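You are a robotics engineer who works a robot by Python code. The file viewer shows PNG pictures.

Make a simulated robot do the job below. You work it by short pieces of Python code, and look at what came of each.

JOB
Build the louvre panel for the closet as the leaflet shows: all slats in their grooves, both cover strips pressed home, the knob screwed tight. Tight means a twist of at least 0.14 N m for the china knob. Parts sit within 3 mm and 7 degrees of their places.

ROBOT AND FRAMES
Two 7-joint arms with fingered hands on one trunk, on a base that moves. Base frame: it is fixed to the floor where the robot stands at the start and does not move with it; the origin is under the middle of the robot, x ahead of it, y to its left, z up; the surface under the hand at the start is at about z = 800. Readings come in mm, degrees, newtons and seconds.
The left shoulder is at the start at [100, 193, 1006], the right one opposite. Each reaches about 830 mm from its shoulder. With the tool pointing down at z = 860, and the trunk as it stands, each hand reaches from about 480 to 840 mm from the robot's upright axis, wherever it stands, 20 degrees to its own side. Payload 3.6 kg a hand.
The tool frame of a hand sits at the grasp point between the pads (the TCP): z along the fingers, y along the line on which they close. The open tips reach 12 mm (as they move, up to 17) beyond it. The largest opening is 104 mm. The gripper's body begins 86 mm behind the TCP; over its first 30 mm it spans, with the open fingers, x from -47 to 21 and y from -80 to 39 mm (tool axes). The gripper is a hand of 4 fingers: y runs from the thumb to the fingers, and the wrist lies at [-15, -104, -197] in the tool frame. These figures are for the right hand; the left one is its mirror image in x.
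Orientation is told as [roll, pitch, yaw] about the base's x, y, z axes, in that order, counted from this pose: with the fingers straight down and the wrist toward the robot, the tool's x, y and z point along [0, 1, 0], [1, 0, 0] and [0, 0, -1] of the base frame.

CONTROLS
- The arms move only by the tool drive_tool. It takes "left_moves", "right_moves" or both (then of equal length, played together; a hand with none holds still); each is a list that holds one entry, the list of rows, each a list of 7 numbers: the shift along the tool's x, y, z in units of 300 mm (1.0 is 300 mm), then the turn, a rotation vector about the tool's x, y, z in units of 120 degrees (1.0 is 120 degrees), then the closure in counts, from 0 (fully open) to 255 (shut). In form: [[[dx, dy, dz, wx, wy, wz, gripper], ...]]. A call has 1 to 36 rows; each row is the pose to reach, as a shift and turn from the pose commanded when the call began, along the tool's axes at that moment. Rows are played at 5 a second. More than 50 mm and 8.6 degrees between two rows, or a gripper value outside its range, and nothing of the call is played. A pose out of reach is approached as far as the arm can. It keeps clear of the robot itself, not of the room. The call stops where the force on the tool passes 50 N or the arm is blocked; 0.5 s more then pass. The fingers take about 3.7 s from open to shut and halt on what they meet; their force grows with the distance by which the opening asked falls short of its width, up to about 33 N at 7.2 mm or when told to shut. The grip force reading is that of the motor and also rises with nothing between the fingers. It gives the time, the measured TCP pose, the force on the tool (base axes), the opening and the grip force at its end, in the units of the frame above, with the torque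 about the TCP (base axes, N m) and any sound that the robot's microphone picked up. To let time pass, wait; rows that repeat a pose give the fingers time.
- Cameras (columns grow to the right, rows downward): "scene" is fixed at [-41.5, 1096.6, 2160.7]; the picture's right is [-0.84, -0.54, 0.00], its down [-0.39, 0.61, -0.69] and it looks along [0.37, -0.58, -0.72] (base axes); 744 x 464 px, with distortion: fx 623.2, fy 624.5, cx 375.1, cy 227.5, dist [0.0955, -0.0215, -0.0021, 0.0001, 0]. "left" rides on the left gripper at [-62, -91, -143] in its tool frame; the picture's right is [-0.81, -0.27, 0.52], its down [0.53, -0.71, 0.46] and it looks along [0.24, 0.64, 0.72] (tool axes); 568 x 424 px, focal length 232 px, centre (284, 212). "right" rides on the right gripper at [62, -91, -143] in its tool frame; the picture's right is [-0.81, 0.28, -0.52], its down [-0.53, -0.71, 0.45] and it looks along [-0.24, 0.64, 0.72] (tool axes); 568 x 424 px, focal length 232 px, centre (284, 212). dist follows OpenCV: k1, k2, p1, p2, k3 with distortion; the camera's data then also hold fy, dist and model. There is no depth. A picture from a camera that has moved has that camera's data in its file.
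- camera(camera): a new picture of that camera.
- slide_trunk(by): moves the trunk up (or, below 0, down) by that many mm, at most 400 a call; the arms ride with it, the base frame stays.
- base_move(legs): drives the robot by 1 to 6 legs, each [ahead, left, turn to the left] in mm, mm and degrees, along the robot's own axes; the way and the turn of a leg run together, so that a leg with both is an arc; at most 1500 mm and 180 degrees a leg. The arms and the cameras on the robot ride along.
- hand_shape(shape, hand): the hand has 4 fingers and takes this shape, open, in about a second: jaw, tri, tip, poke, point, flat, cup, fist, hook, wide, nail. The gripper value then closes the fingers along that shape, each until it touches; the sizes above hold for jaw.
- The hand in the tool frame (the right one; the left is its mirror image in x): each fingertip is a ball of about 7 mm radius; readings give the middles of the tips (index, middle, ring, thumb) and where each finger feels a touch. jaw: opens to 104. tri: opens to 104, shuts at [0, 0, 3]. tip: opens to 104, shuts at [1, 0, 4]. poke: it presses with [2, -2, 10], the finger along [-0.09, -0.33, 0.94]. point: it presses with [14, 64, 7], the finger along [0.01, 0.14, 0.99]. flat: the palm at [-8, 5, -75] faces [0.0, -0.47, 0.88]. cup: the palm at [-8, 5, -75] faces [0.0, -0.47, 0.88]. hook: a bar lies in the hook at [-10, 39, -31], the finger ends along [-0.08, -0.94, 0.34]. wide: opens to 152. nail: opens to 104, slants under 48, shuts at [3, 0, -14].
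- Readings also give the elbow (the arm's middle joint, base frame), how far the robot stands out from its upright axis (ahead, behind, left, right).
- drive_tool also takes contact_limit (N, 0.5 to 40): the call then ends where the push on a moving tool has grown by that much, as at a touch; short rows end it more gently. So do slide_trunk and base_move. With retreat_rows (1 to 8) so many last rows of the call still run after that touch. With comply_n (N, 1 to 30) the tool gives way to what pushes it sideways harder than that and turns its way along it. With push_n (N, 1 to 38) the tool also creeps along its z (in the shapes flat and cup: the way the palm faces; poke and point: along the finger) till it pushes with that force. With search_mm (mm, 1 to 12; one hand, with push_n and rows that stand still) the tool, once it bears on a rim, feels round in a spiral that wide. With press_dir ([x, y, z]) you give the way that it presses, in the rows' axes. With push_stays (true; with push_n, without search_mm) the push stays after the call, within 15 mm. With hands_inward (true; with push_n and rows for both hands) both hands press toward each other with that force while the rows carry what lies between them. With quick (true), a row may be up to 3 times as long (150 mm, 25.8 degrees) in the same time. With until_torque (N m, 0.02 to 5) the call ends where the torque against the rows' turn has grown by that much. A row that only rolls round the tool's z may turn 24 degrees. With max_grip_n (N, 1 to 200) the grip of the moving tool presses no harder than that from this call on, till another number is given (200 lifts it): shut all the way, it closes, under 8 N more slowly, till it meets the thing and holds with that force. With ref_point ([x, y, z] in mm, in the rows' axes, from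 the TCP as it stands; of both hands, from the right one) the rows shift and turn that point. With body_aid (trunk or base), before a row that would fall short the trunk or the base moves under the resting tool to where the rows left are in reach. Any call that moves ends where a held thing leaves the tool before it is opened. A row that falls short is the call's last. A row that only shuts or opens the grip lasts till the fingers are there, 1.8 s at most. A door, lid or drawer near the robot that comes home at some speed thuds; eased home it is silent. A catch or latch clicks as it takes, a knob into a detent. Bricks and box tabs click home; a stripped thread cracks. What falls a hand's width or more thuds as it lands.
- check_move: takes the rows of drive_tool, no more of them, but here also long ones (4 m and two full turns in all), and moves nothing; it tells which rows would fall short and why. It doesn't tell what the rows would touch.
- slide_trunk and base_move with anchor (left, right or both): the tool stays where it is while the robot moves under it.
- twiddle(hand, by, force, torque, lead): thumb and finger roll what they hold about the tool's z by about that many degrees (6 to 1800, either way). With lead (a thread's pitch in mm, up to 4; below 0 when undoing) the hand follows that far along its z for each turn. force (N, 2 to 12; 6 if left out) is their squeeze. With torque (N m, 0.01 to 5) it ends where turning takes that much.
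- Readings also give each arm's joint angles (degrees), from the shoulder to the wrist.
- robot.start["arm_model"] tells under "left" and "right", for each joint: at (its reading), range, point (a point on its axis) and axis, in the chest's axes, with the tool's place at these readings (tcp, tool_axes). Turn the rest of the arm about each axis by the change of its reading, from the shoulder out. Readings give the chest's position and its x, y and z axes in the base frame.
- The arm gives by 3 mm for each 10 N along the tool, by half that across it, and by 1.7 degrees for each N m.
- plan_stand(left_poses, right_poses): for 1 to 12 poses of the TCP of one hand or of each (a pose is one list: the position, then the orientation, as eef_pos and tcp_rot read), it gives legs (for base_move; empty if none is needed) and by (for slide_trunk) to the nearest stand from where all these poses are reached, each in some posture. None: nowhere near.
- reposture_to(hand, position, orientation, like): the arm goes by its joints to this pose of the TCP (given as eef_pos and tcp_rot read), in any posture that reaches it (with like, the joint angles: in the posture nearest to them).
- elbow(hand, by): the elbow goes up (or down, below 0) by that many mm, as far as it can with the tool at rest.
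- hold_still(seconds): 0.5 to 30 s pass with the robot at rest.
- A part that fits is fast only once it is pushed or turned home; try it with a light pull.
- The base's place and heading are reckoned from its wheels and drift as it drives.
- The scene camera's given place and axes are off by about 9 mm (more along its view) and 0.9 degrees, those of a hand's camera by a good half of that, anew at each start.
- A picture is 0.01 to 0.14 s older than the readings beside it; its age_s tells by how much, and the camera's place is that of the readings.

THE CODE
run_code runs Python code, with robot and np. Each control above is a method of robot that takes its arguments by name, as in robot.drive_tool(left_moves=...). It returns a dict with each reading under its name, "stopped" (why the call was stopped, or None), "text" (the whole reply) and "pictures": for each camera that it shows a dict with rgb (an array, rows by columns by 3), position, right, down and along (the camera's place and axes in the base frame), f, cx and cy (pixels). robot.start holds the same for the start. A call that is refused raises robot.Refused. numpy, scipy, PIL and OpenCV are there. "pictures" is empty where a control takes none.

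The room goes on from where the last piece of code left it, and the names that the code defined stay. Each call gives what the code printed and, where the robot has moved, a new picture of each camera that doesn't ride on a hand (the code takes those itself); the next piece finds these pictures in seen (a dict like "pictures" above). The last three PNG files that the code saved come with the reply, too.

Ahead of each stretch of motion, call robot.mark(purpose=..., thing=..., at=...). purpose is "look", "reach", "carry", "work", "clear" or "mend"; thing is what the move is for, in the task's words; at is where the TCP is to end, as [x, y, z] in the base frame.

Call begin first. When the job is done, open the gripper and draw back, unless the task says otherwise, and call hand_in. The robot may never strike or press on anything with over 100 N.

Request:
begin()

```text
The code runs in /workdir/runs/start0.
time: 0.0
left_eef_pos: [424.6, 235.4, 1112.6]
left_tcp_rot: [0.0, 0.0, 0.0]
left_contact_force: [-0.9, 0.4, 0.2]
left_wrist_torque: [0.01, -0.02, -0.02]
left_width: 103.9
left_finger_force: 0.2
left_shape: jaw
left_fingertips: [[-5.5, 58.1, 3.3], [11.2, 58.7, 3.1], [28.1, 59.8, -0.5], [0.4, -59.4, 2.2]]
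left_joint angles: [155.0, 58.2, -56.6, 113.3, 95.5, -115.2, 54.8]
left_elbow: [258.8, 444.0, 1109.1]
right_eef_pos: [559.8, -142.1, 1127.2]
right_tcp_rot: [0.0, -0.1, 0.0]
right_contact_force: [-0.5, 0.3, -0.3]
right_wrist_torque: [-0.02, -0.02, 0.01]
right_width: 103.4
right_finger_force: 0.0
right_shape: jaw
right_fingertips: [[5.7, 58.1, 2.8], [-11.5, 58.6, 3.5], [-27.5, 58.9, -0.4], [0.3, -58.9, 2.2]]
right_joint angles: [147.3, 31.0, -55.3, 86.1, -108.0, 113.5, -133.3]
right_elbow: [357.1, -331.1, 1115.3]
trunk travel left (down, up): [-234.0, 302.0]
robot x, y, heading: [0.5, -0.2, -0.1]
stands out: [636.0, 294.0, 521.0, 412.0]
chest position: [84.5, 0.1, 1019.1]
chest axes: [[0.7924, 0.0, -0.6101], [0.0, 1.0, 0.0], [0.6101, 0.0, 0.7924]]
at 0 s; pictures: scene
```

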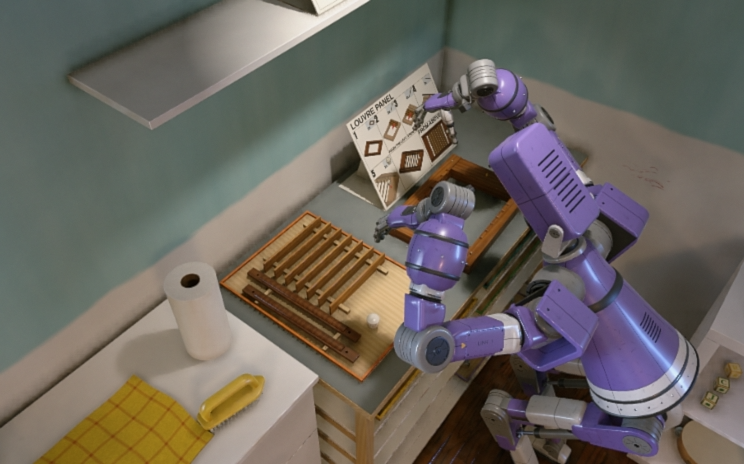

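```python
from PIL import Image
import cv2, json
print(robot.start.keys())
def save(p, name, scale=1, crop=None):
    im = p['rgb'] if isinstance(p, dict) else p
    im = np.asarray(im).astype(np.uint8)
    if crop is not None:
        x0,y0,x1,y1 = crop
        im = im[y0:y1, x0:x1]
    if scale != 1:
        im = cv2.resize(im, None, fx=scale, fy=scale, interpolation=cv2.INTER_CUBIC)
    Image.fromarray(im).save(name)
P0={}
for c in ['scene','left','right']:
    r = robot.camera(camera=c)
    P0[c]=r['pictures'][c]
    print(c, {k:(v if k!='rgb' else v.shape) for k,v in P0[c].items()})
save(P0['scene'],'s0.png',2); save(P0['left'],'l0.png',2); save(P0['right'],'r0.png',2)
print(robot.start['arm_model'])
```

```text
dict_keys(['stopped', 'text', 'time', 'left_eef_pos', 'left_tcp_rot', 'left_contact_force', 'left_wrist_torque', 'left_width', 'left_finger_force', 'left_shape', 'left_fingertips', 'left_joint angles', 'left_elbow', 'right_eef_pos', 'right_tcp_rot', 'right_contact_force', 'right_wrist_torque', 'right_width', 'right_finger_force', 'right_shape', 'right_fingertips', 'right_joint angles', 'right_elbow', 'trunk travel left (down, up)', 'robot x, y, heading', 'stands out', 'chest position', 'chest axes', 'pictures', 'arm_model'])
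scene {'position': array([ -41.5, 1096.6, 2160.7]), 'right': array([-0.8418, -0.5398,  0.    ]), 'down': array([-0.3914,  0.6103, -0.6888]), 'along': array([ 0.3718, -0.5798, -0.725 ]), 'f': 623.2, 'cx': 375.1, 'cy': 227.5, 'fy': 624.5, 'dist': array([ 0.0955, -0.0215, -0.0021,  0.0001,  0.    ]), 'model': 'radial', 'age_s': 0.036, 'rgb': (464, 744, 3)}
left {'position': array([ 333.4,  172.9, 1257. ]), 'right': array([-0.2742, -0.8109, -0.517 ]), 'down': array([-0.7131,  0.5321, -0.4564]), 'along': array([ 0.6452,  0.2436, -0.7241]), 'f': 232.1, 'cx': 284.0, 'cy': 212.0, 'age_s': 0.015, 'rgb': (424, 568, 3)}
right {'position': array([ 468.1,  -78.3, 1271.9]), 'right': array([ 0.2749, -0.8102,  0.5177]), 'down': array([-0.7138, -0.5327, -0.4547]), 'along': array([ 0.6442, -0.2445, -0.7247]), 'f': 232.1, 'cx': 284.0, 'cy': 212.0, 'age_s': 0.045, 'rgb': (424, 568, 3)}
{'left': {'at': [155.0, 58.24, -56.56, 113.26, 95.53, -115.17, 54.78], 'range': [[-66.0, 170.0], [-23.0, 147.0], [-147.0, 147.0], [2.0, 144.0], [-164.0, 164.0], [-115.0, 115.0], [-172.0, 172.0]], 'point': [[20.0, 124.6, 0.0], [20.0, 192.6, 0.0], [40.8, 272.2, 44.7], [83.6, 445.1, 174.4], [62.3, 394.7, 254.1], [9.2, 249.9, 374.8], [62.2, 249.9, 360.1]], 'axis': [[0.0, -1.0, 0.0], [-0.9063, 0.0, 0.4227], [-0.2225, -0.8502, -0.4771], [0.9543, -0.2901, 0.0719], [0.2712, 0.7393, -0.6163], [-0.217, -0.5769, -0.7875], [-0.9641, -0.0001, 0.2657]], 'slides': [False, False, False, False, False, False, False], 'tcp': [212.2, 234.9, 282.2], 'tool_axes': [[-0.0001, 1.0, -0.0002], [0.7924, 0.0002, 0.61], [0.61, -0.0001, -0.7924]]}, 'right': {'at': [147.33, 31.03, -55.32, 86.09, -107.98, 113.5, -133.28], 'range': [[-66.0, 170.0], [-23.0, 147.0], [-147.0, 147.0], [2.0, 144.0], [-164.0, 164.0], [-115.0, 115.0], [-172.0, 172.0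]], 'point': [[20.0, -124.6, 0.0], [20.0, -192.6, 0.0], [63.3, -240.9, 67.5], [157.0, -332.9, 244.4], [150.9, -287.7, 329.7], [108.2, -156.9, 469.0], [161.2, -156.9, 454.5]], 'axis': [[0.0, -1.0, 0.0], [0.8418, 0.0, -0.5398], [0.4625, -0.5154, 0.7214], [-0.8506, -0.4876, 0.197], [-0.218, 0.6679, 0.7116], [-0.1926, 0.6854, -0.7023], [0.9643, -0.0002, -0.2647]], 'slides': [False, False, False, False, False, False, False], 'tcp': [311.4, -142.0, 376.7], 'tool_axes': [[0.0002, 1.0, -0.0003], [0.7917, 0.0, 0.6109], [0.6109, -0.0003, -0.7917]]}}
at 0 s; pictures: s0.png, l0.png, r0.png
```

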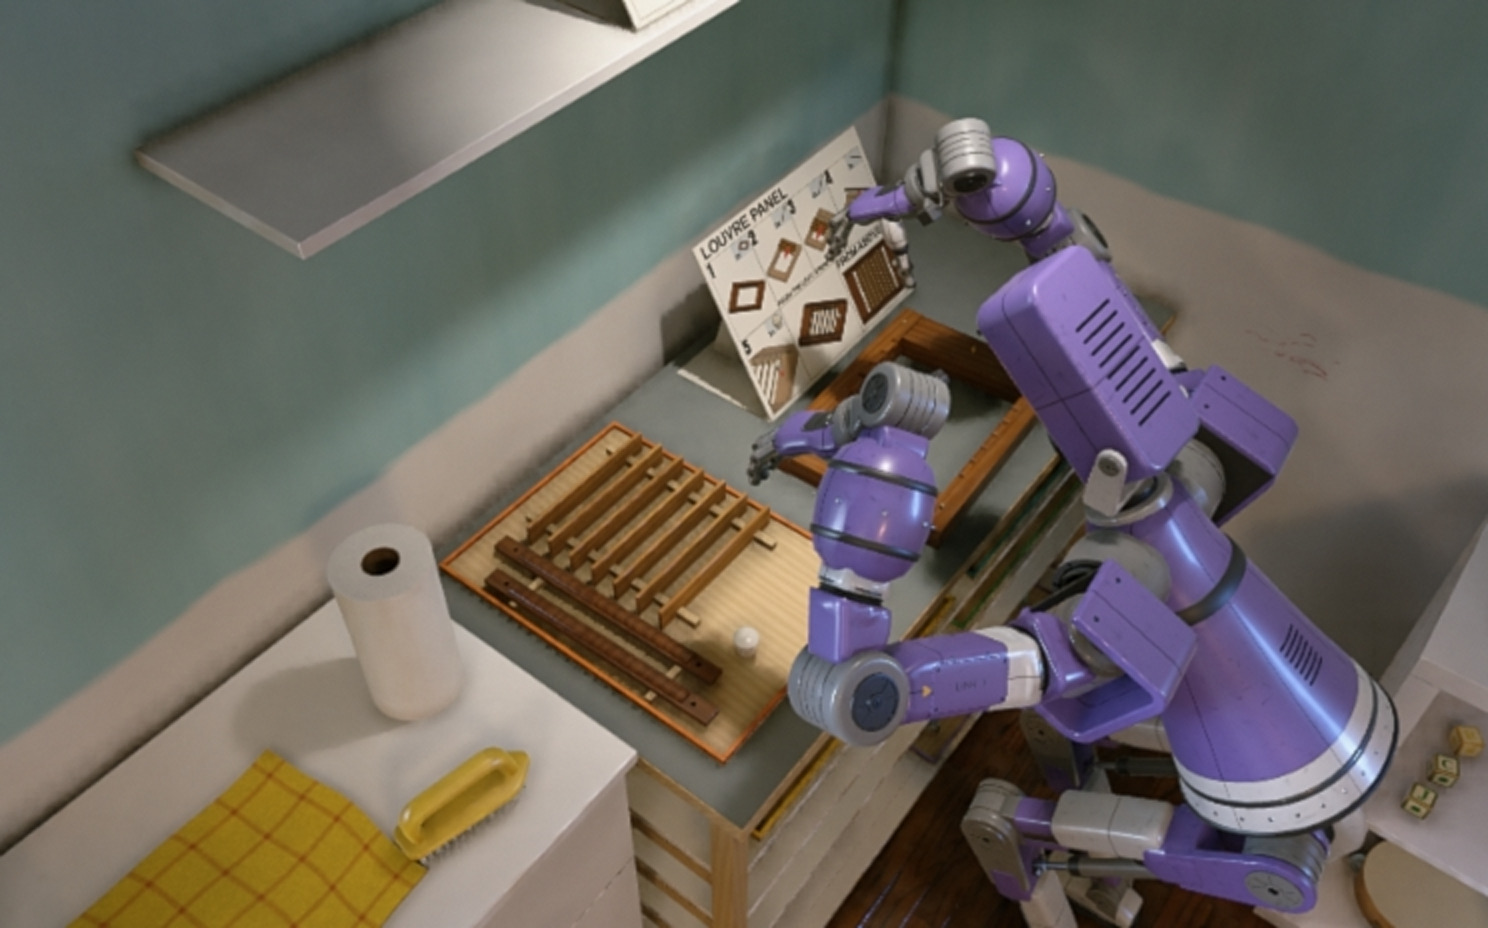

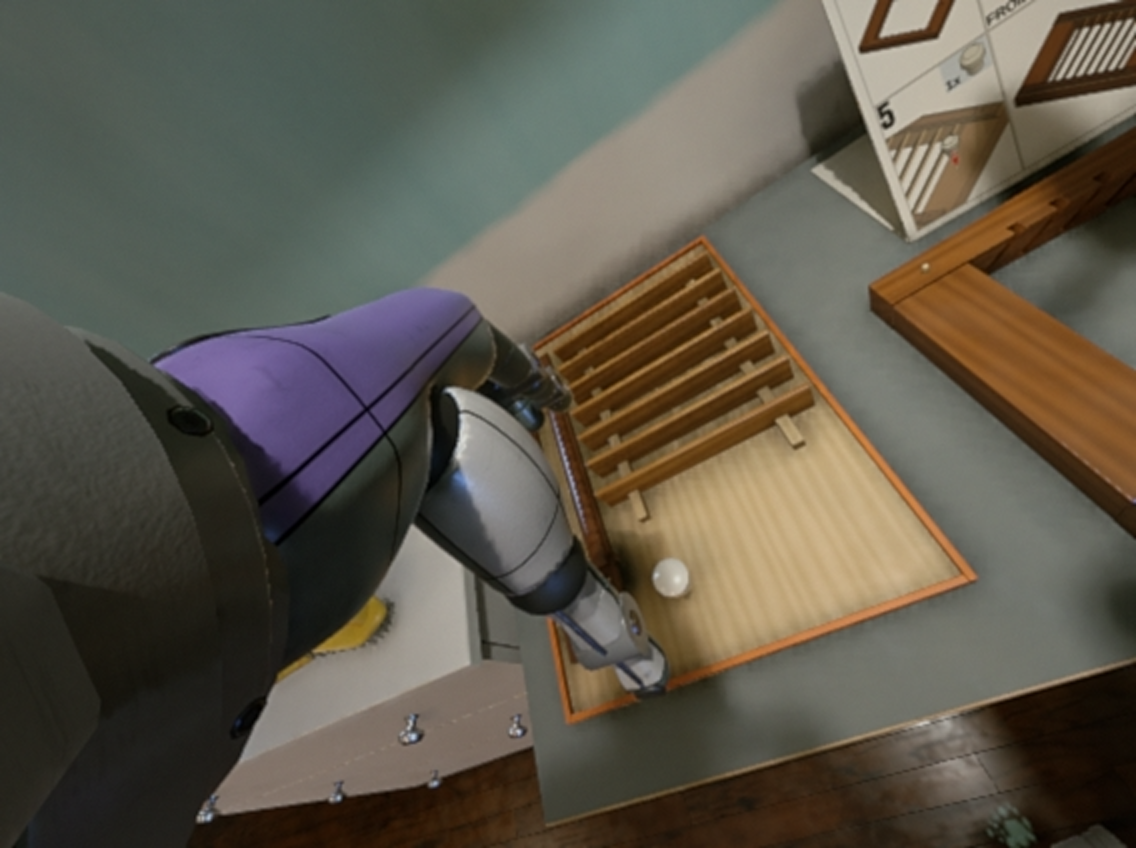

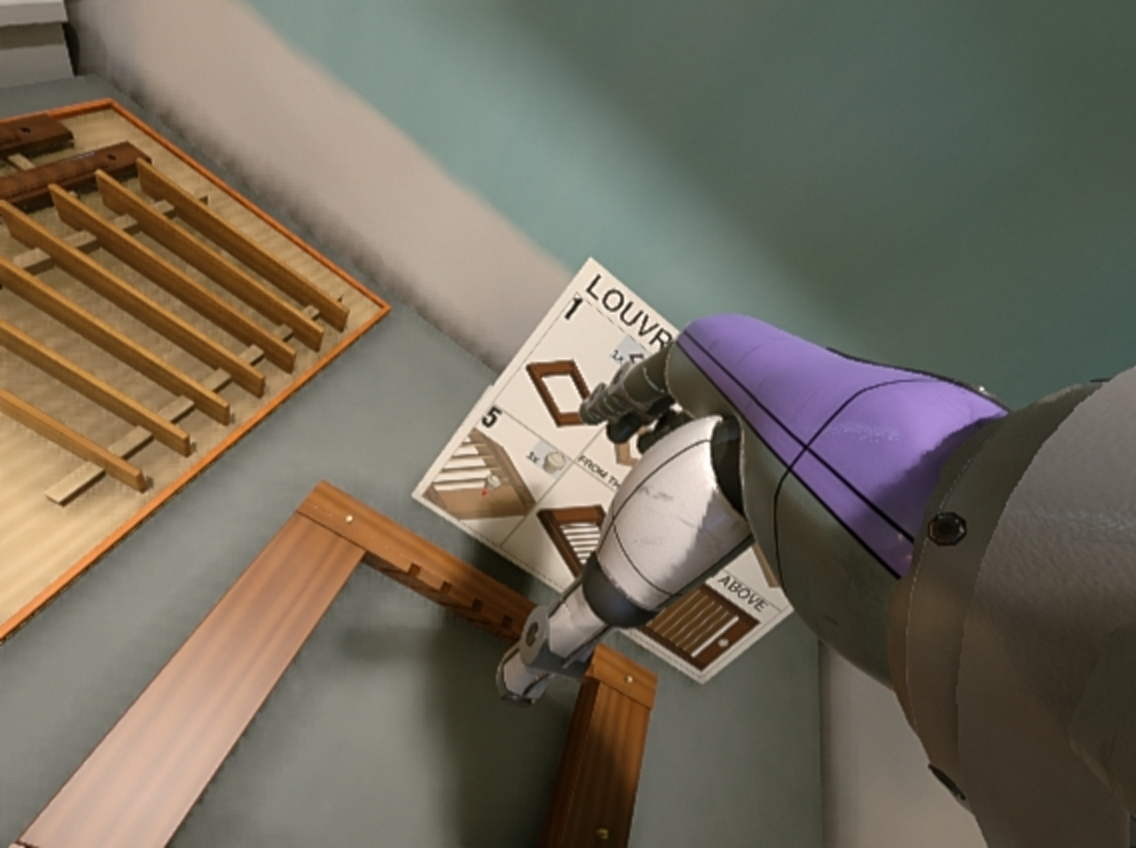

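```python
def grab(c, n=4):
    ims=[]
    for i in range(n):
        p = robot.camera(camera=c)['pictures'][c]
        ims.append(p['rgb'].astype(float))
    p = dict(p); p['rgb']=np.clip(np.mean(ims,0),0,255).astype(np.uint8)
    return p
for c in ['scene','left','right']:
    P0[c]=grab(c,6)
save(P0['scene'],'s0.png',7,(335,55,475,215))
save(P0['right'],'r0.png',5,(195,120,405,350))
save(P0['left'],'l0.png',6,(400,0,568,160))
```

```text
at 0 s; pictures: s0.png, r0.png, l0.png
```

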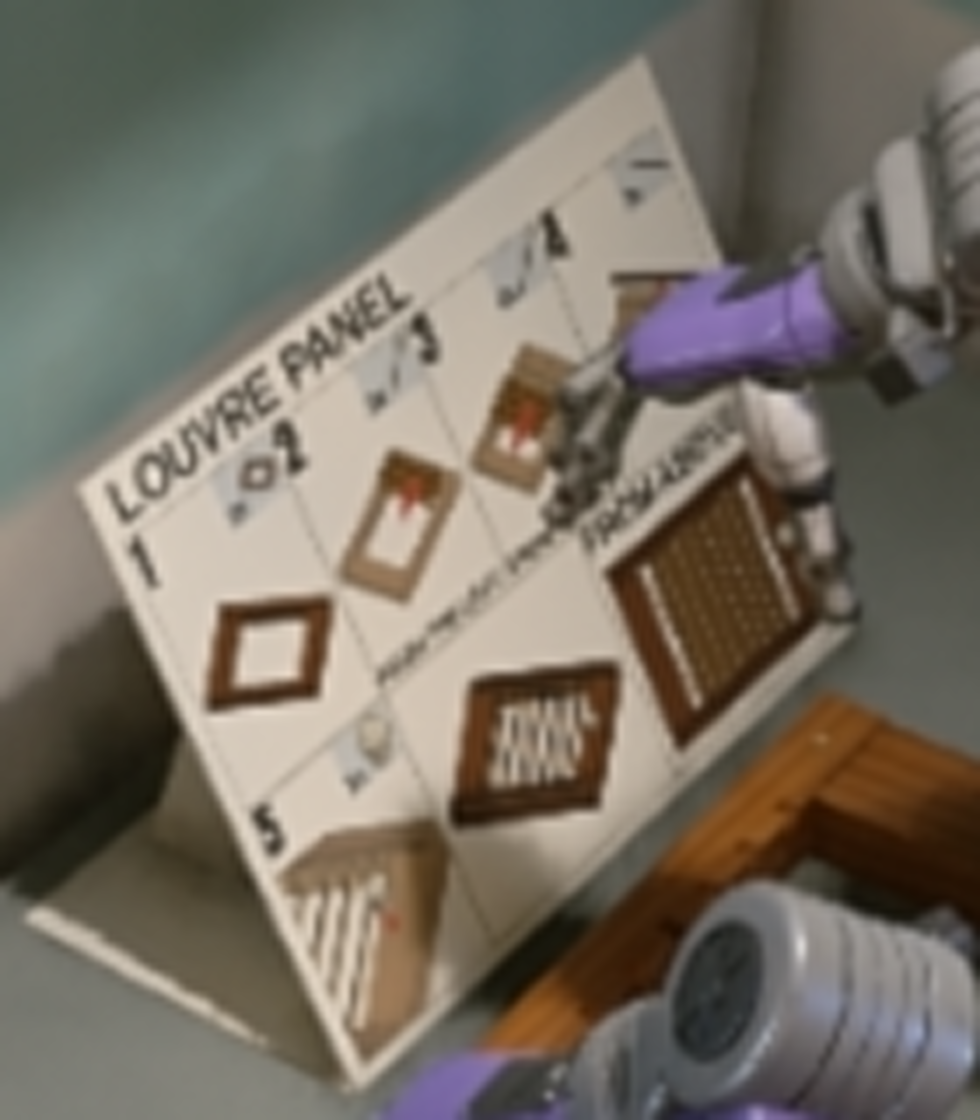

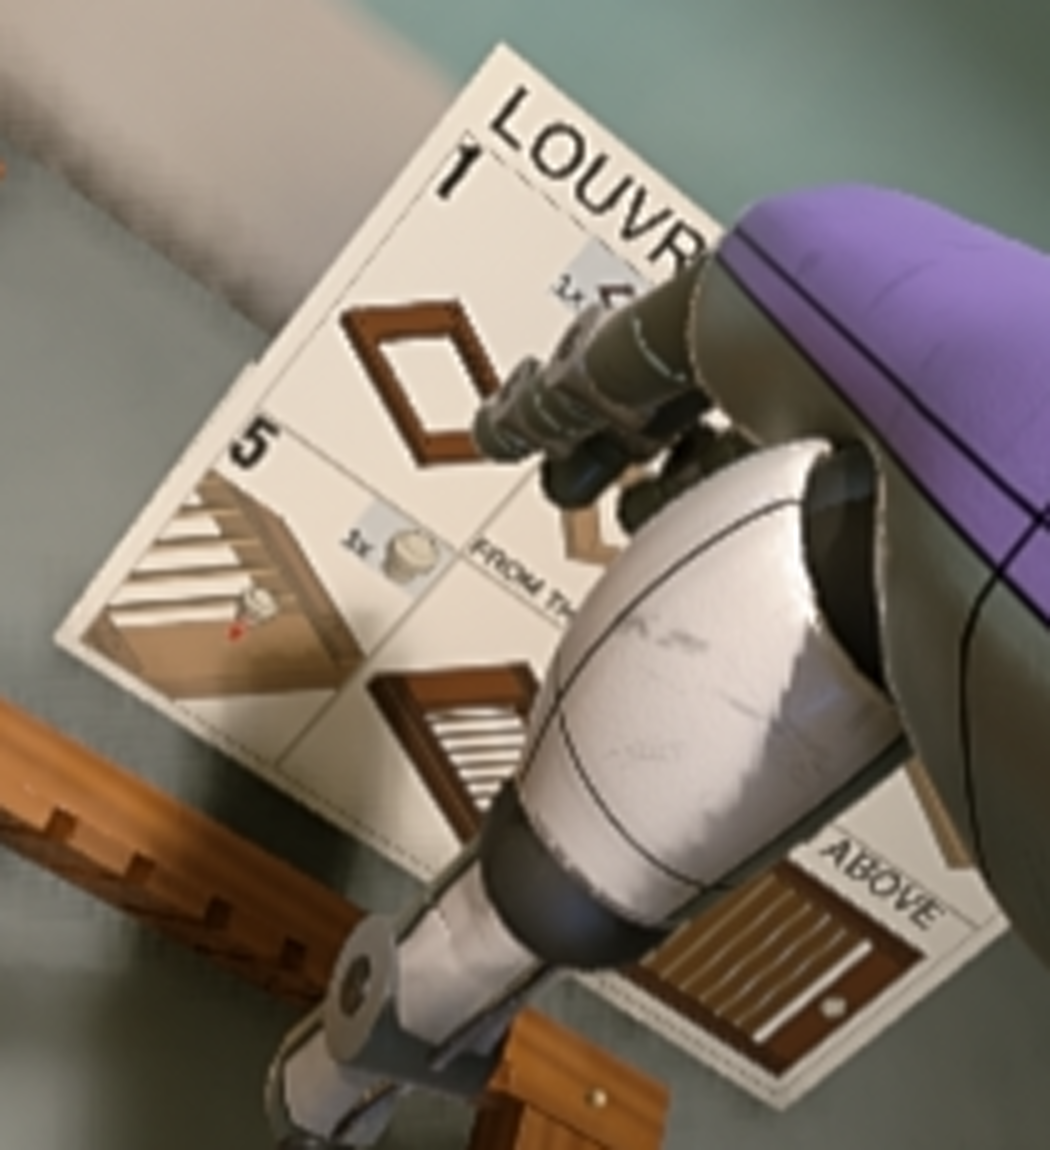

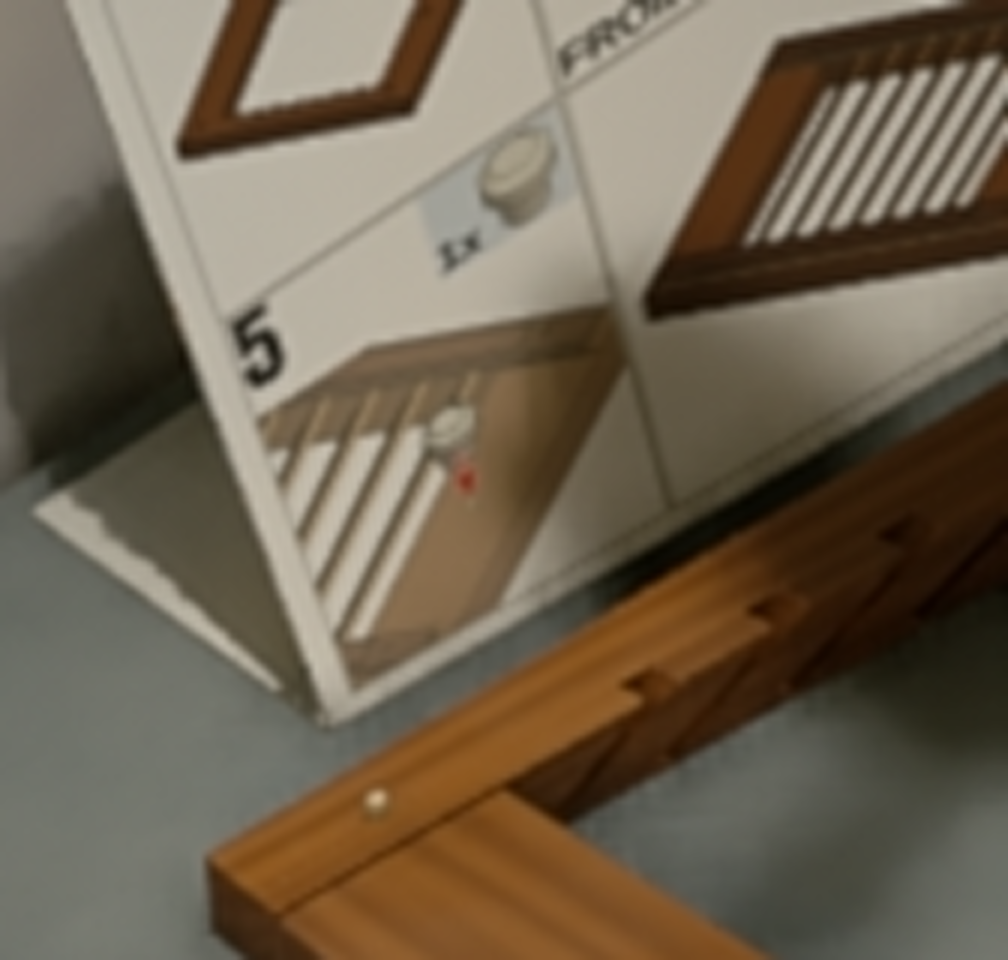

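```python
from scipy.spatial.transform import Rotation as Rot
def Kd(p):
    K=np.array([[p['f'],0,p['cx']],[0,p.get('fy',p['f']),p['cy']],[0,0,1.]])
    d=np.array(p.get('dist',np.zeros(5)),float)
    return K,d
def Rc(p):
    M=np.array([p['right'],p['down'],p['along']],float)
    U,S,Vt=np.linalg.svd(M); return U@Vt
def proj(p,X):
    X=np.asarray(X,float); sh=X.shape[:-1]; X=X.reshape(-1,3)
    K,d=Kd(p); c=(X-p['position'])@Rc(p).T
    x=c[:,0]/c[:,2]; y=c[:,1]/c[:,2]; r2=x*x+y*y
    k=1+d[0]*r2+d[1]*r2*r2+d[4]*r2**3
    xd=x*k+2*d[2]*x*y+d[3]*(r2+2*x*x); yd=y*k+d[2]*(r2+2*y*y)+2*d[3]*x*y
    uv=np.stack([K[0,0]*xd+K[0,2],K[1,1]*yd+K[1,2]],-1)
    uv[c[:,2]<=1]=-1e4
    return uv.reshape(sh+(2,))
def ray(p,uv):
    K,d=Kd(p); n=cv2.undistortPoints(np.array(uv,float).reshape(1,1,2),K,d).ravel()
    v=Rc(p).T@np.array([n[0],n[1],1.]); return v/np.linalg.norm(v)
def onz(p,uv,z):
    v=ray(p,uv); return p['position']+v*(z-p['position'][2])/v[2]
def tri(obs):
    A=np.zeros((3,3));b=np.zeros(3)
    for p,uv in obs:
        v=ray(p,uv);M=np.eye(3)-np.outer(v,v);A+=M;b+=M@p['position']
    X=np.linalg.solve(A,b)
    return X,[np.round(proj(p,X)-np.array(uv),1) for p,uv in obs]
# convention: continuous pixel coords (pixel i covers i..i+1)
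def ortho(p,z,xr,yr,s=2,grid=50):
    xs=np.arange(xr[1],xr[0],-1/s); ys=np.arange(yr[1],yr[0],-1/s)
    Y,X=np.meshgrid(ys,xs); uv=proj(p,np.stack([X,Y,np.full_like(X,z)],-1))-0.5
    im=cv2.remap(p['rgb'],uv[...,0].astype(np.float32),uv[...,1].astype(np.float32),cv2.INTER_CUBIC)
    if grid:
        ov=im.copy()
        for x in range(int(np.ceil(xr[0]/grid)*grid),int(xr[1])+1,grid):
            r=int(round((xr[1]-x)*s)); cv2.line(ov,(0,r),(im.shape[1],r),(0,255,255),1)
        for y in range(int(np.ceil(yr[0]/grid)*grid),int(yr[1])+1,grid):
            c=int(round((yr[1]-y)*s)); cv2.line(ov,(c,0),(c,im.shape[0]),(0,255,255),1)
        im=cv2.addWeighted(ov,0.3,im,0.7,0)
        for x in range(int(np.ceil(xr[0]/grid)*grid),int(xr[1])+1,grid):
            cv2.putText(im,str(x),(2,int((xr[1]-x)*s)-2),0,0.45,(255,255,0),1)
        for y in range(int(np.ceil(yr[0]/grid)*grid),int(yr[1])+1,grid):
            cv2.putText(im,str(y),(int((yr[1]-y)*s)+2,12),0,0.45,(255,255,0),1)
    return im
src=np.float32([[75,483],[643,53],[855,637],[348,1095]])/7+np.float32([335,55])-0.5
H=cv2.getPerspectiveTransform(src,np.float32([[0,0],[1200,0],[1200,850],[0,850]]))
save(cv2.warpPerspective(P0['scene']['rgb'],H,(1200,850),flags=cv2.INTER_LANCZOS4),'a.png')
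save(ortho(P0['scene'],830,(200,850),(-450,600),1.4),'b.png')
save(np.vstack([ortho(P0['left'],830,(250,800),(-450,600),1.2),ortho(P0['right'],830,(250,800),(-450,600),1.2)]),'c.png')
```

```text
at 0 s; pictures: a.png, b.png, c.png
```

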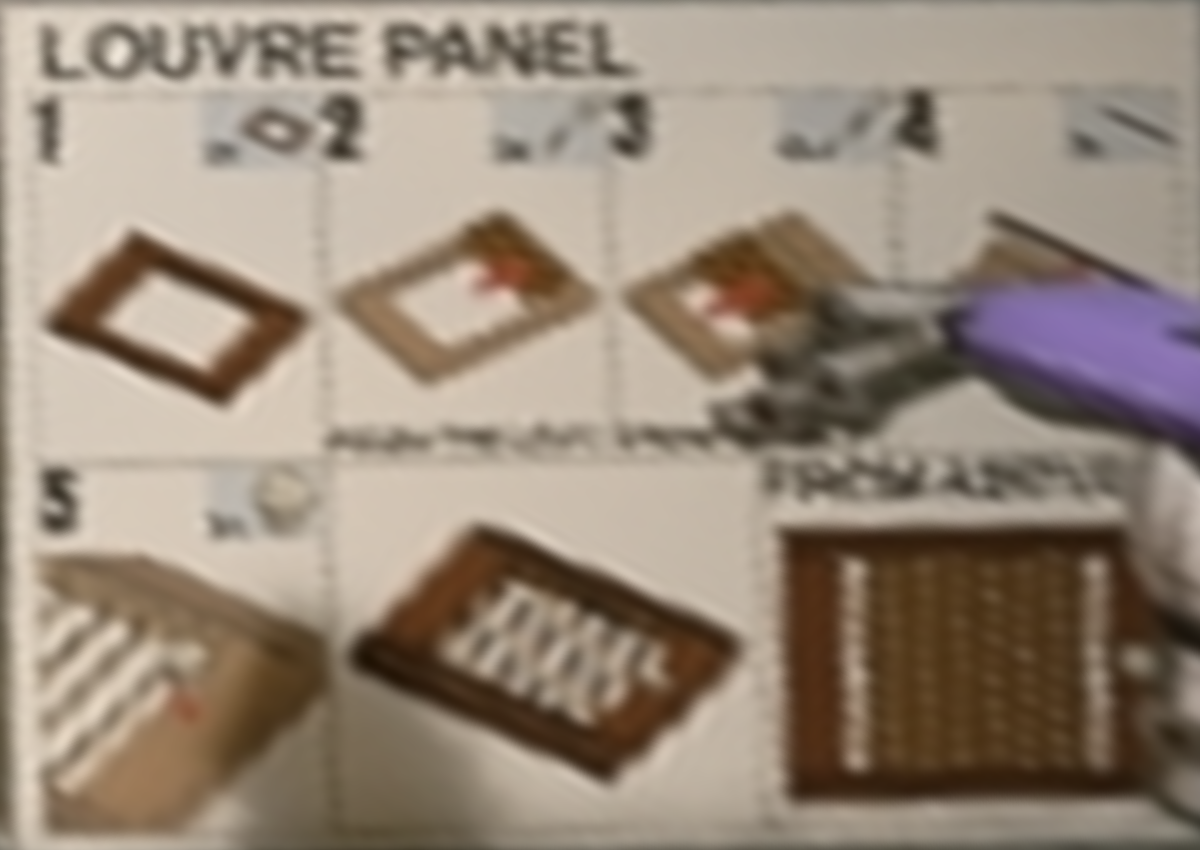

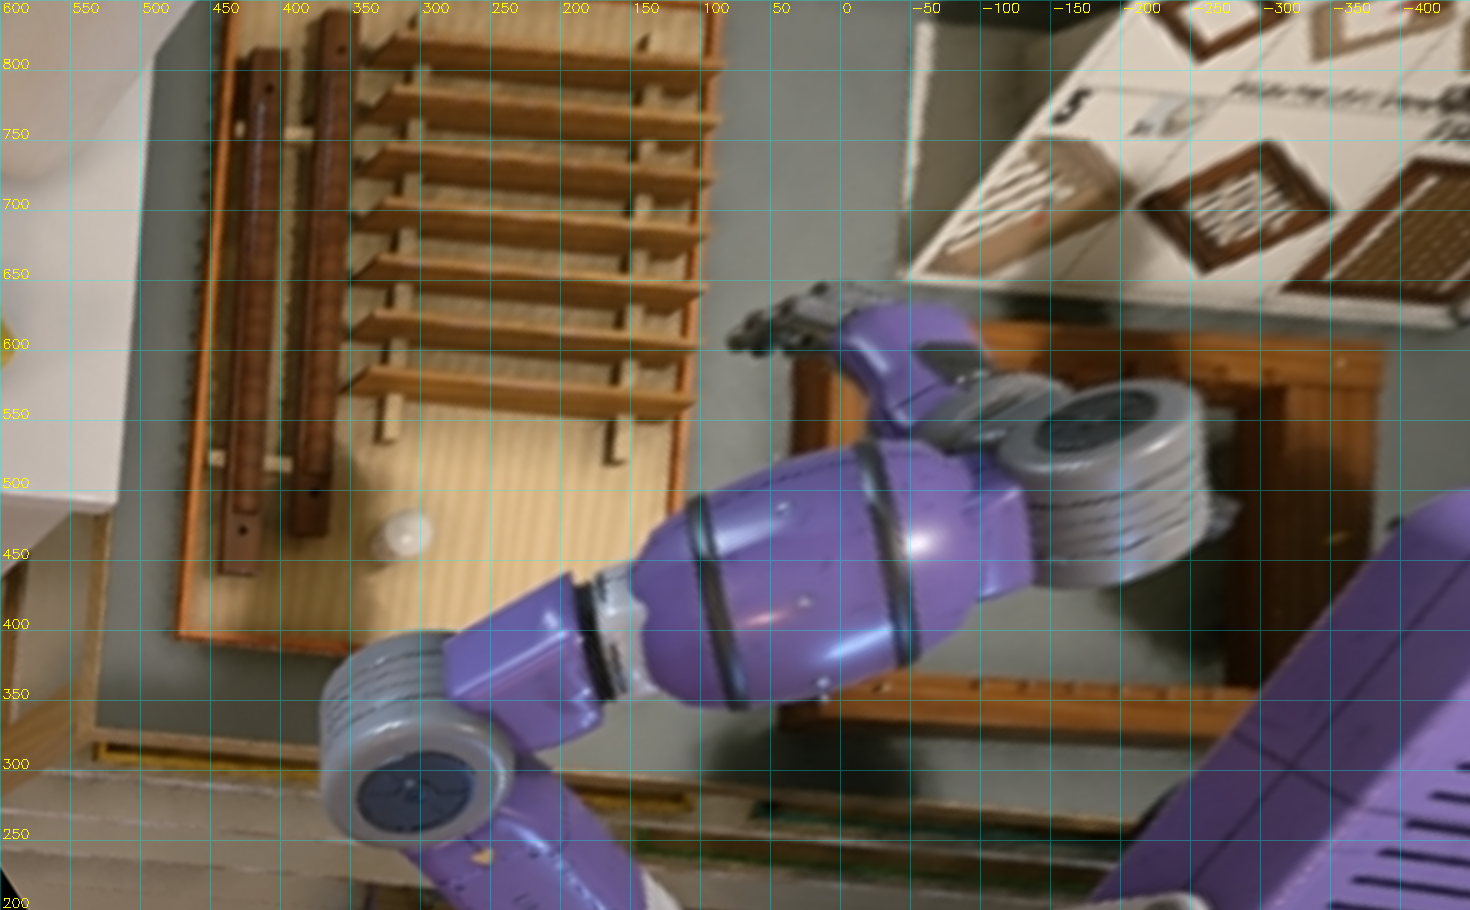

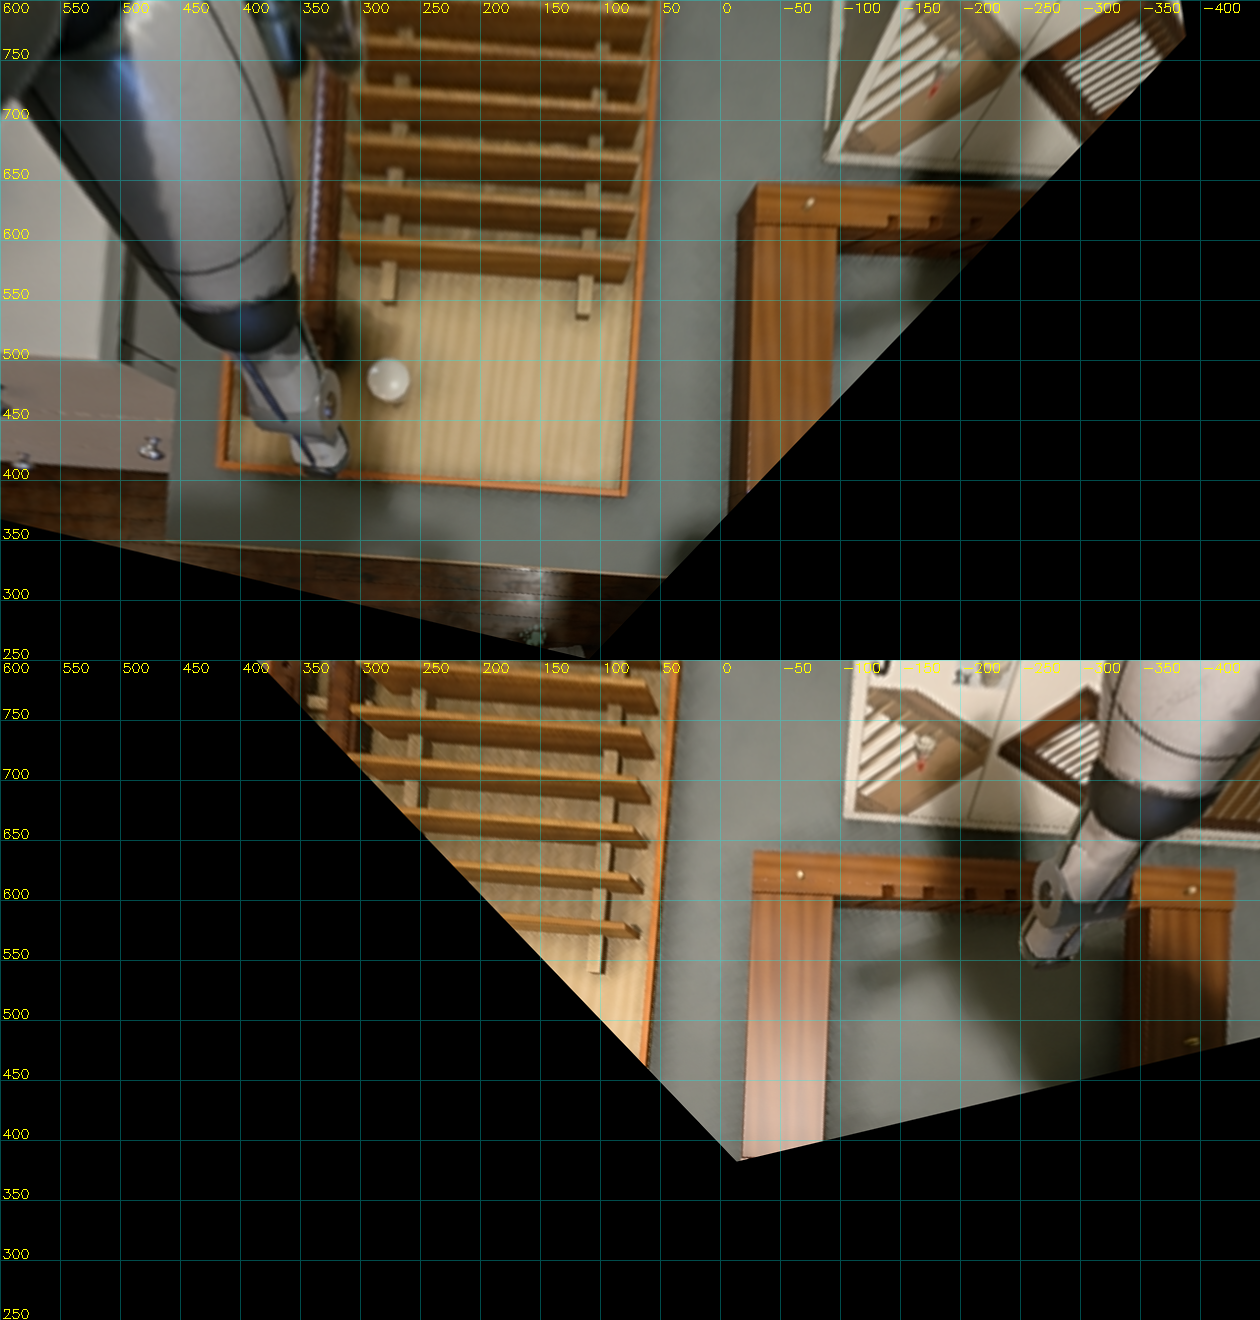

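```python
def zoom(p,crop,s,name=None,step=10,pts=None,lines=None,gamma=1.0):
    x0,y0,x1,y1=crop
    im=p['rgb'][y0:y1,x0:x1]
    if gamma!=1: im=(255*(im/255.)**gamma).astype(np.uint8)
    im=cv2.resize(im,None,fx=s,fy=s,interpolation=cv2.INTER_CUBIC).copy()
    for x in range((x0+step-1)//step*step,x1,step):
        c=int((x-x0)*s); cv2.line(im,(c,0),(c,8),(255,255,0),1); cv2.putText(im,str(x),(c+2,18),0,0.4,(255,255,0),1)
    for y in range((y0+step-1)//step*step,y1,step):
        c=int((y-y0)*s); cv2.line(im,(0,c),(8,c),(255,255,0),1); cv2.putText(im,str(y),(10,c+4),0,0.4,(255,255,0),1)
    if pts is not None:
        for u in pts:
            cv2.circle(im,(int((u[0]-x0)*s*16),int((u[1]-y0)*s*16)),40,(0,255,0),1,cv2.LINE_AA,4)
    if lines is not None:
        for a,b in lines:
            if min(a[0],b[0])<-5000: continue
            cv2.line(im,(int((a[0]-x0)*s*16),int((a[1]-y0)*s*16)),(int((b[0]-x0)*s*16),int((b[1]-y0)*s*16)),(0,255,255),1,cv2.LINE_AA,4)
    if name: save(im,name)
    return im
zoom(P0['right'],(140,230,340,424),6,'a.png',gamma=0.7)
zoom(P0['left'],(425,55,568,175),9,'b.png',gamma=0.6)
zoom(P0['scene'],(210,200,420,390),6,'c.png',gamma=0.8);
```

```text
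at 0 s; pictures: a.png, b.png, c.png
```

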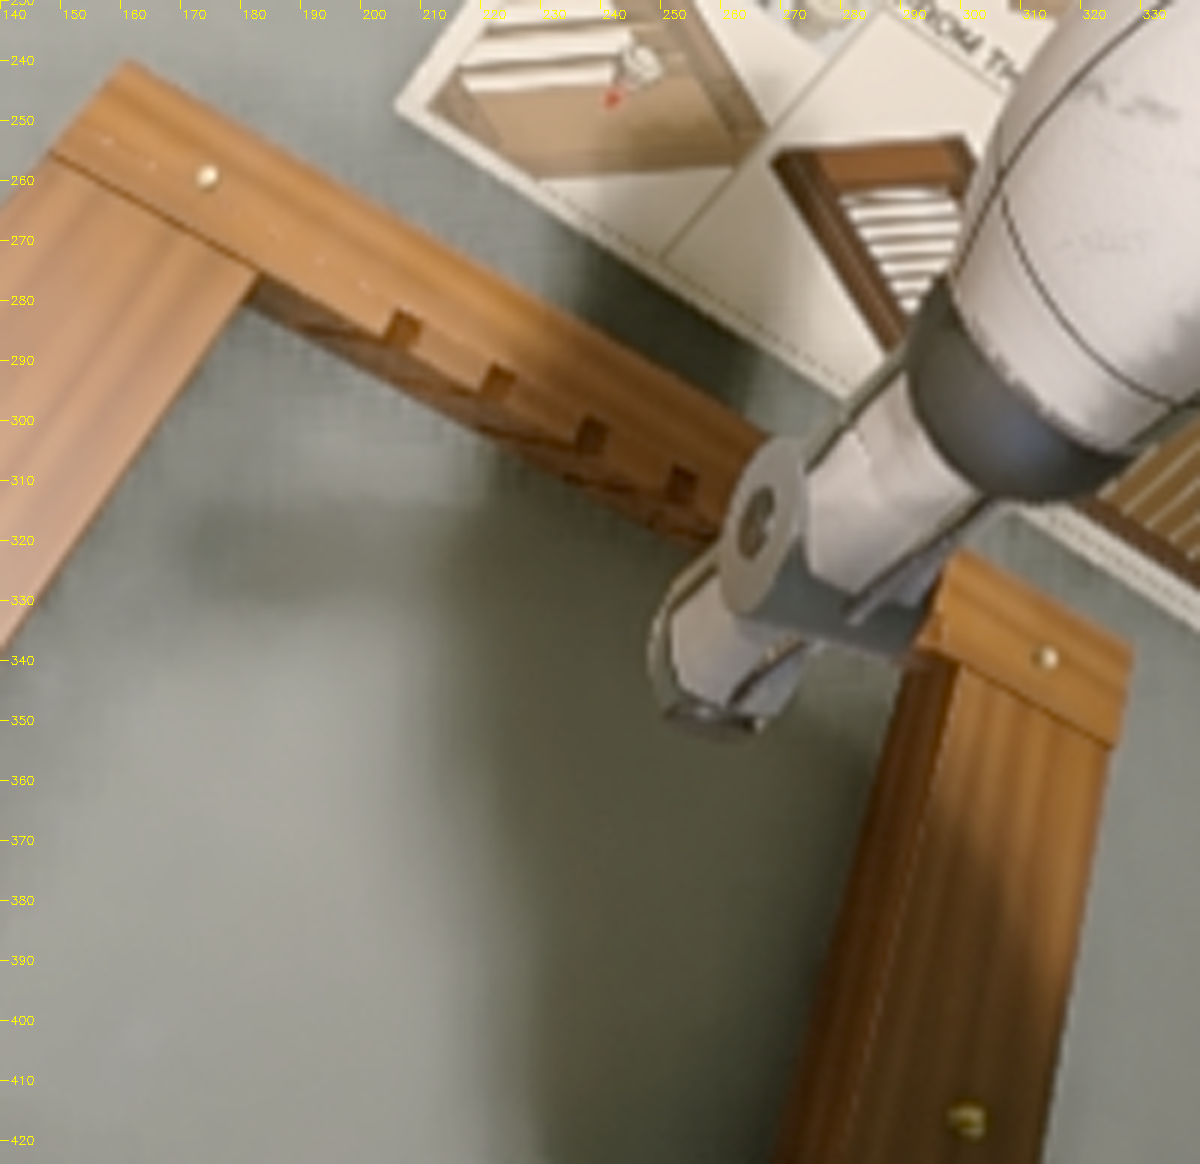

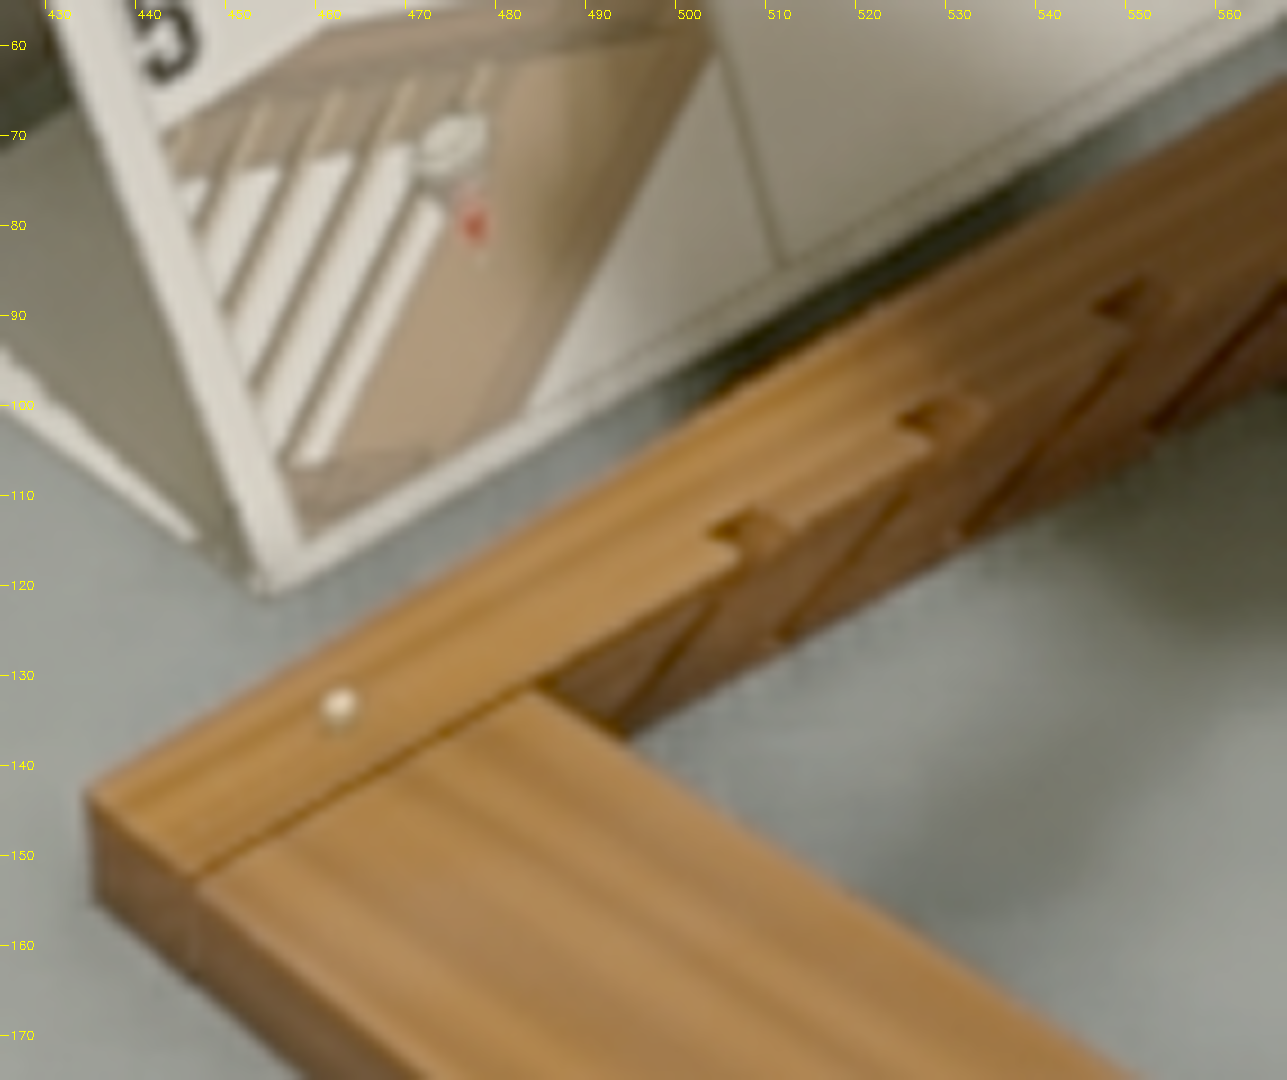

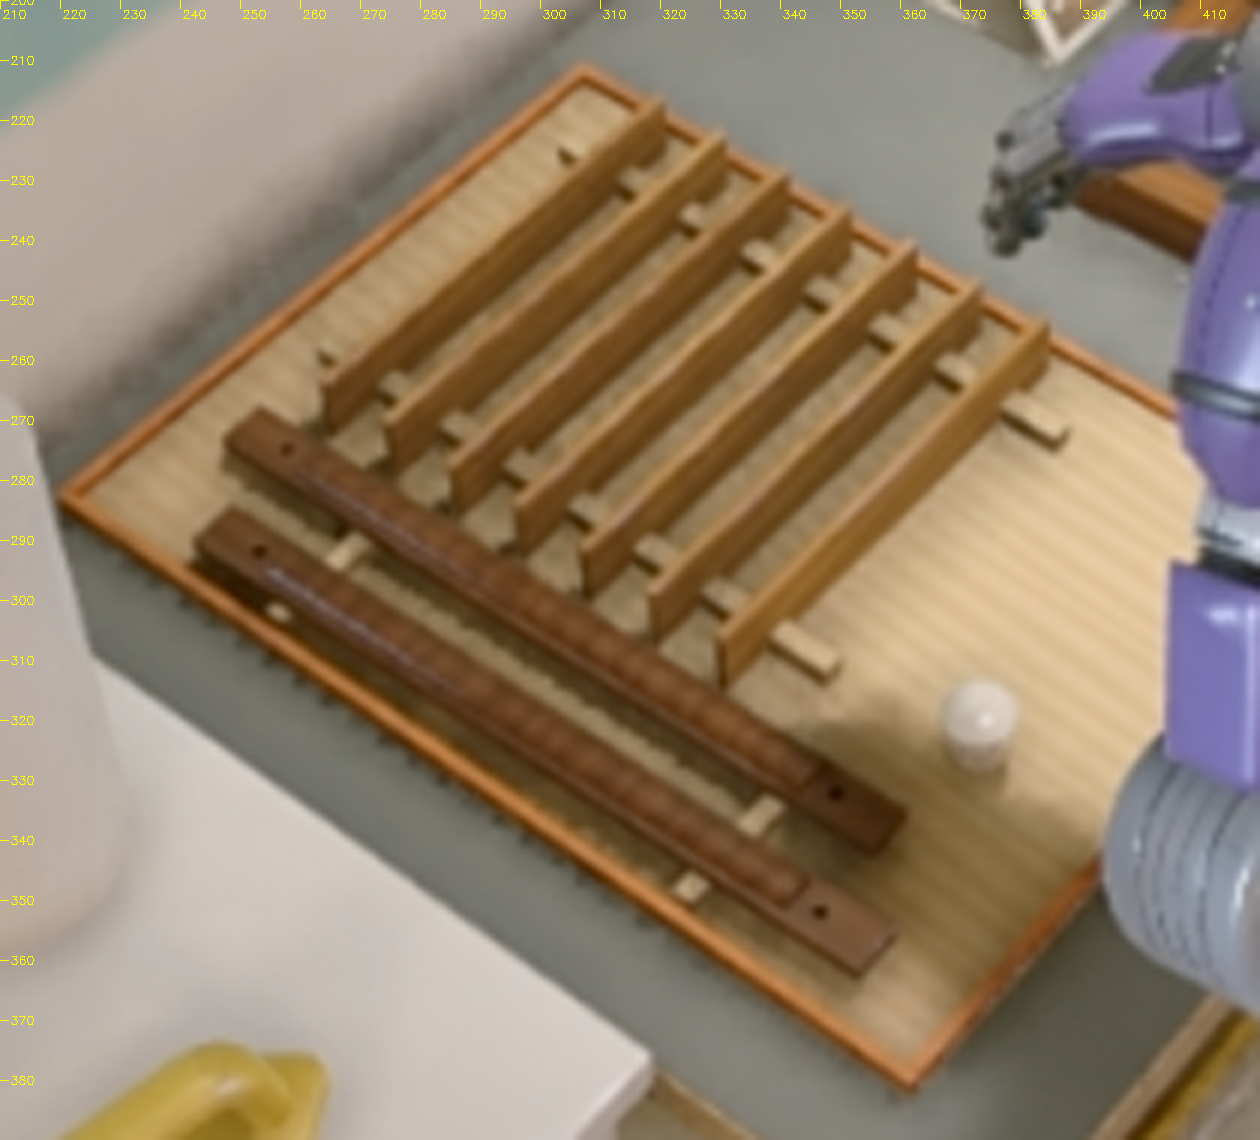

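```python
L,R_,S=P0['left'],P0['right'],P0['scene']
zl=lambda x,y:(425+x/9,55+y/9); zr=lambda x,y:(140+x/6,230+y/6); zs=lambda x,y:(210+x/6,200+y/6)
print('corner FL',tri([(L,zl(85,793)),(R_,zr(127,57))]))
print('dowel FL top',tri([(L,zl(340,704)),(R_,zr(207,175))]))
print('inner corner',tri([(L,zl(530,683)),(R_,zr(261,273))]))
print('g1',tri([(L,zl(703,535)),(R_,zr(397,308))]))
print('g2',tri([(L,zl(895,420)),(R_,zr(492,363))]))
print('g3',tri([(L,zl(1088,303)),(R_,zr(585,415))]))
print('leaflet',tri([(L,zl(268,598)),(R_,zr(395,105))]))
print('tray FR',tri([(L,(703/2,236/2)),(R_,(391/2,309/2))]))
print('tray FR',tri([(L,(703/2,236/2)),(R_,(391/2,309/2)),(S,zs(584,62))]))
zoom(P0['right'],(0,40,200,260),6,'a.png',gamma=0.8)
zoom(P0['left'],(255,110,425,310),6,'b.png',gamma=0.7)
zoom(P0['scene'],(380,145,540,285),8,'c.png',gamma=0.7);
```

```text
corner FL (array([640.56584638, -27.51720541, 837.06336831]), [array([0.8, 0.3]), array([ 0.1, -0.8])])
dowel FL top (array([617.73791239, -65.56792153, 847.22157553]), [array([1.2, 0.3]), array([ 0.1, -1.1])])
inner corner (array([603.35838421, -93.04011289, 839.11031285]), [array([1.6, 0.4]), array([ 0.1, -1.5])])
g1 (array([ 611.53437454, -132.39485294,  840.15437171]), [array([1.5, 0.3]), array([ 0.1, -1.3])])
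g2 (array([ 609.12141894, -165.10269811,  843.02119867]), [array([1.7, 0.2]), array([ 0. , -1.3])])
g3 (array([ 607.93422018, -197.91975714,  844.18769992]), [array([2.2, 0.2]), array([-0. , -1.5])])
leaflet (array([ 684.98997783, -102.94743708,  802.25631829]), [array([1.2, 0.4]), array([ 0.1, -1.2])])
tray FR (array([883.81073723,  36.6835196 , 807.77840136]), [array([1.3, 0.8]), array([ 0.2, -1.7])])
tray FR (array([891.49771409,  39.96929466, 791.77528074]), [array([0.7, 4.5]), array([-0.9, -0.1]), array([-1. , -4.4])])
at 0 s; pictures: a.png, b.png, c.png
```

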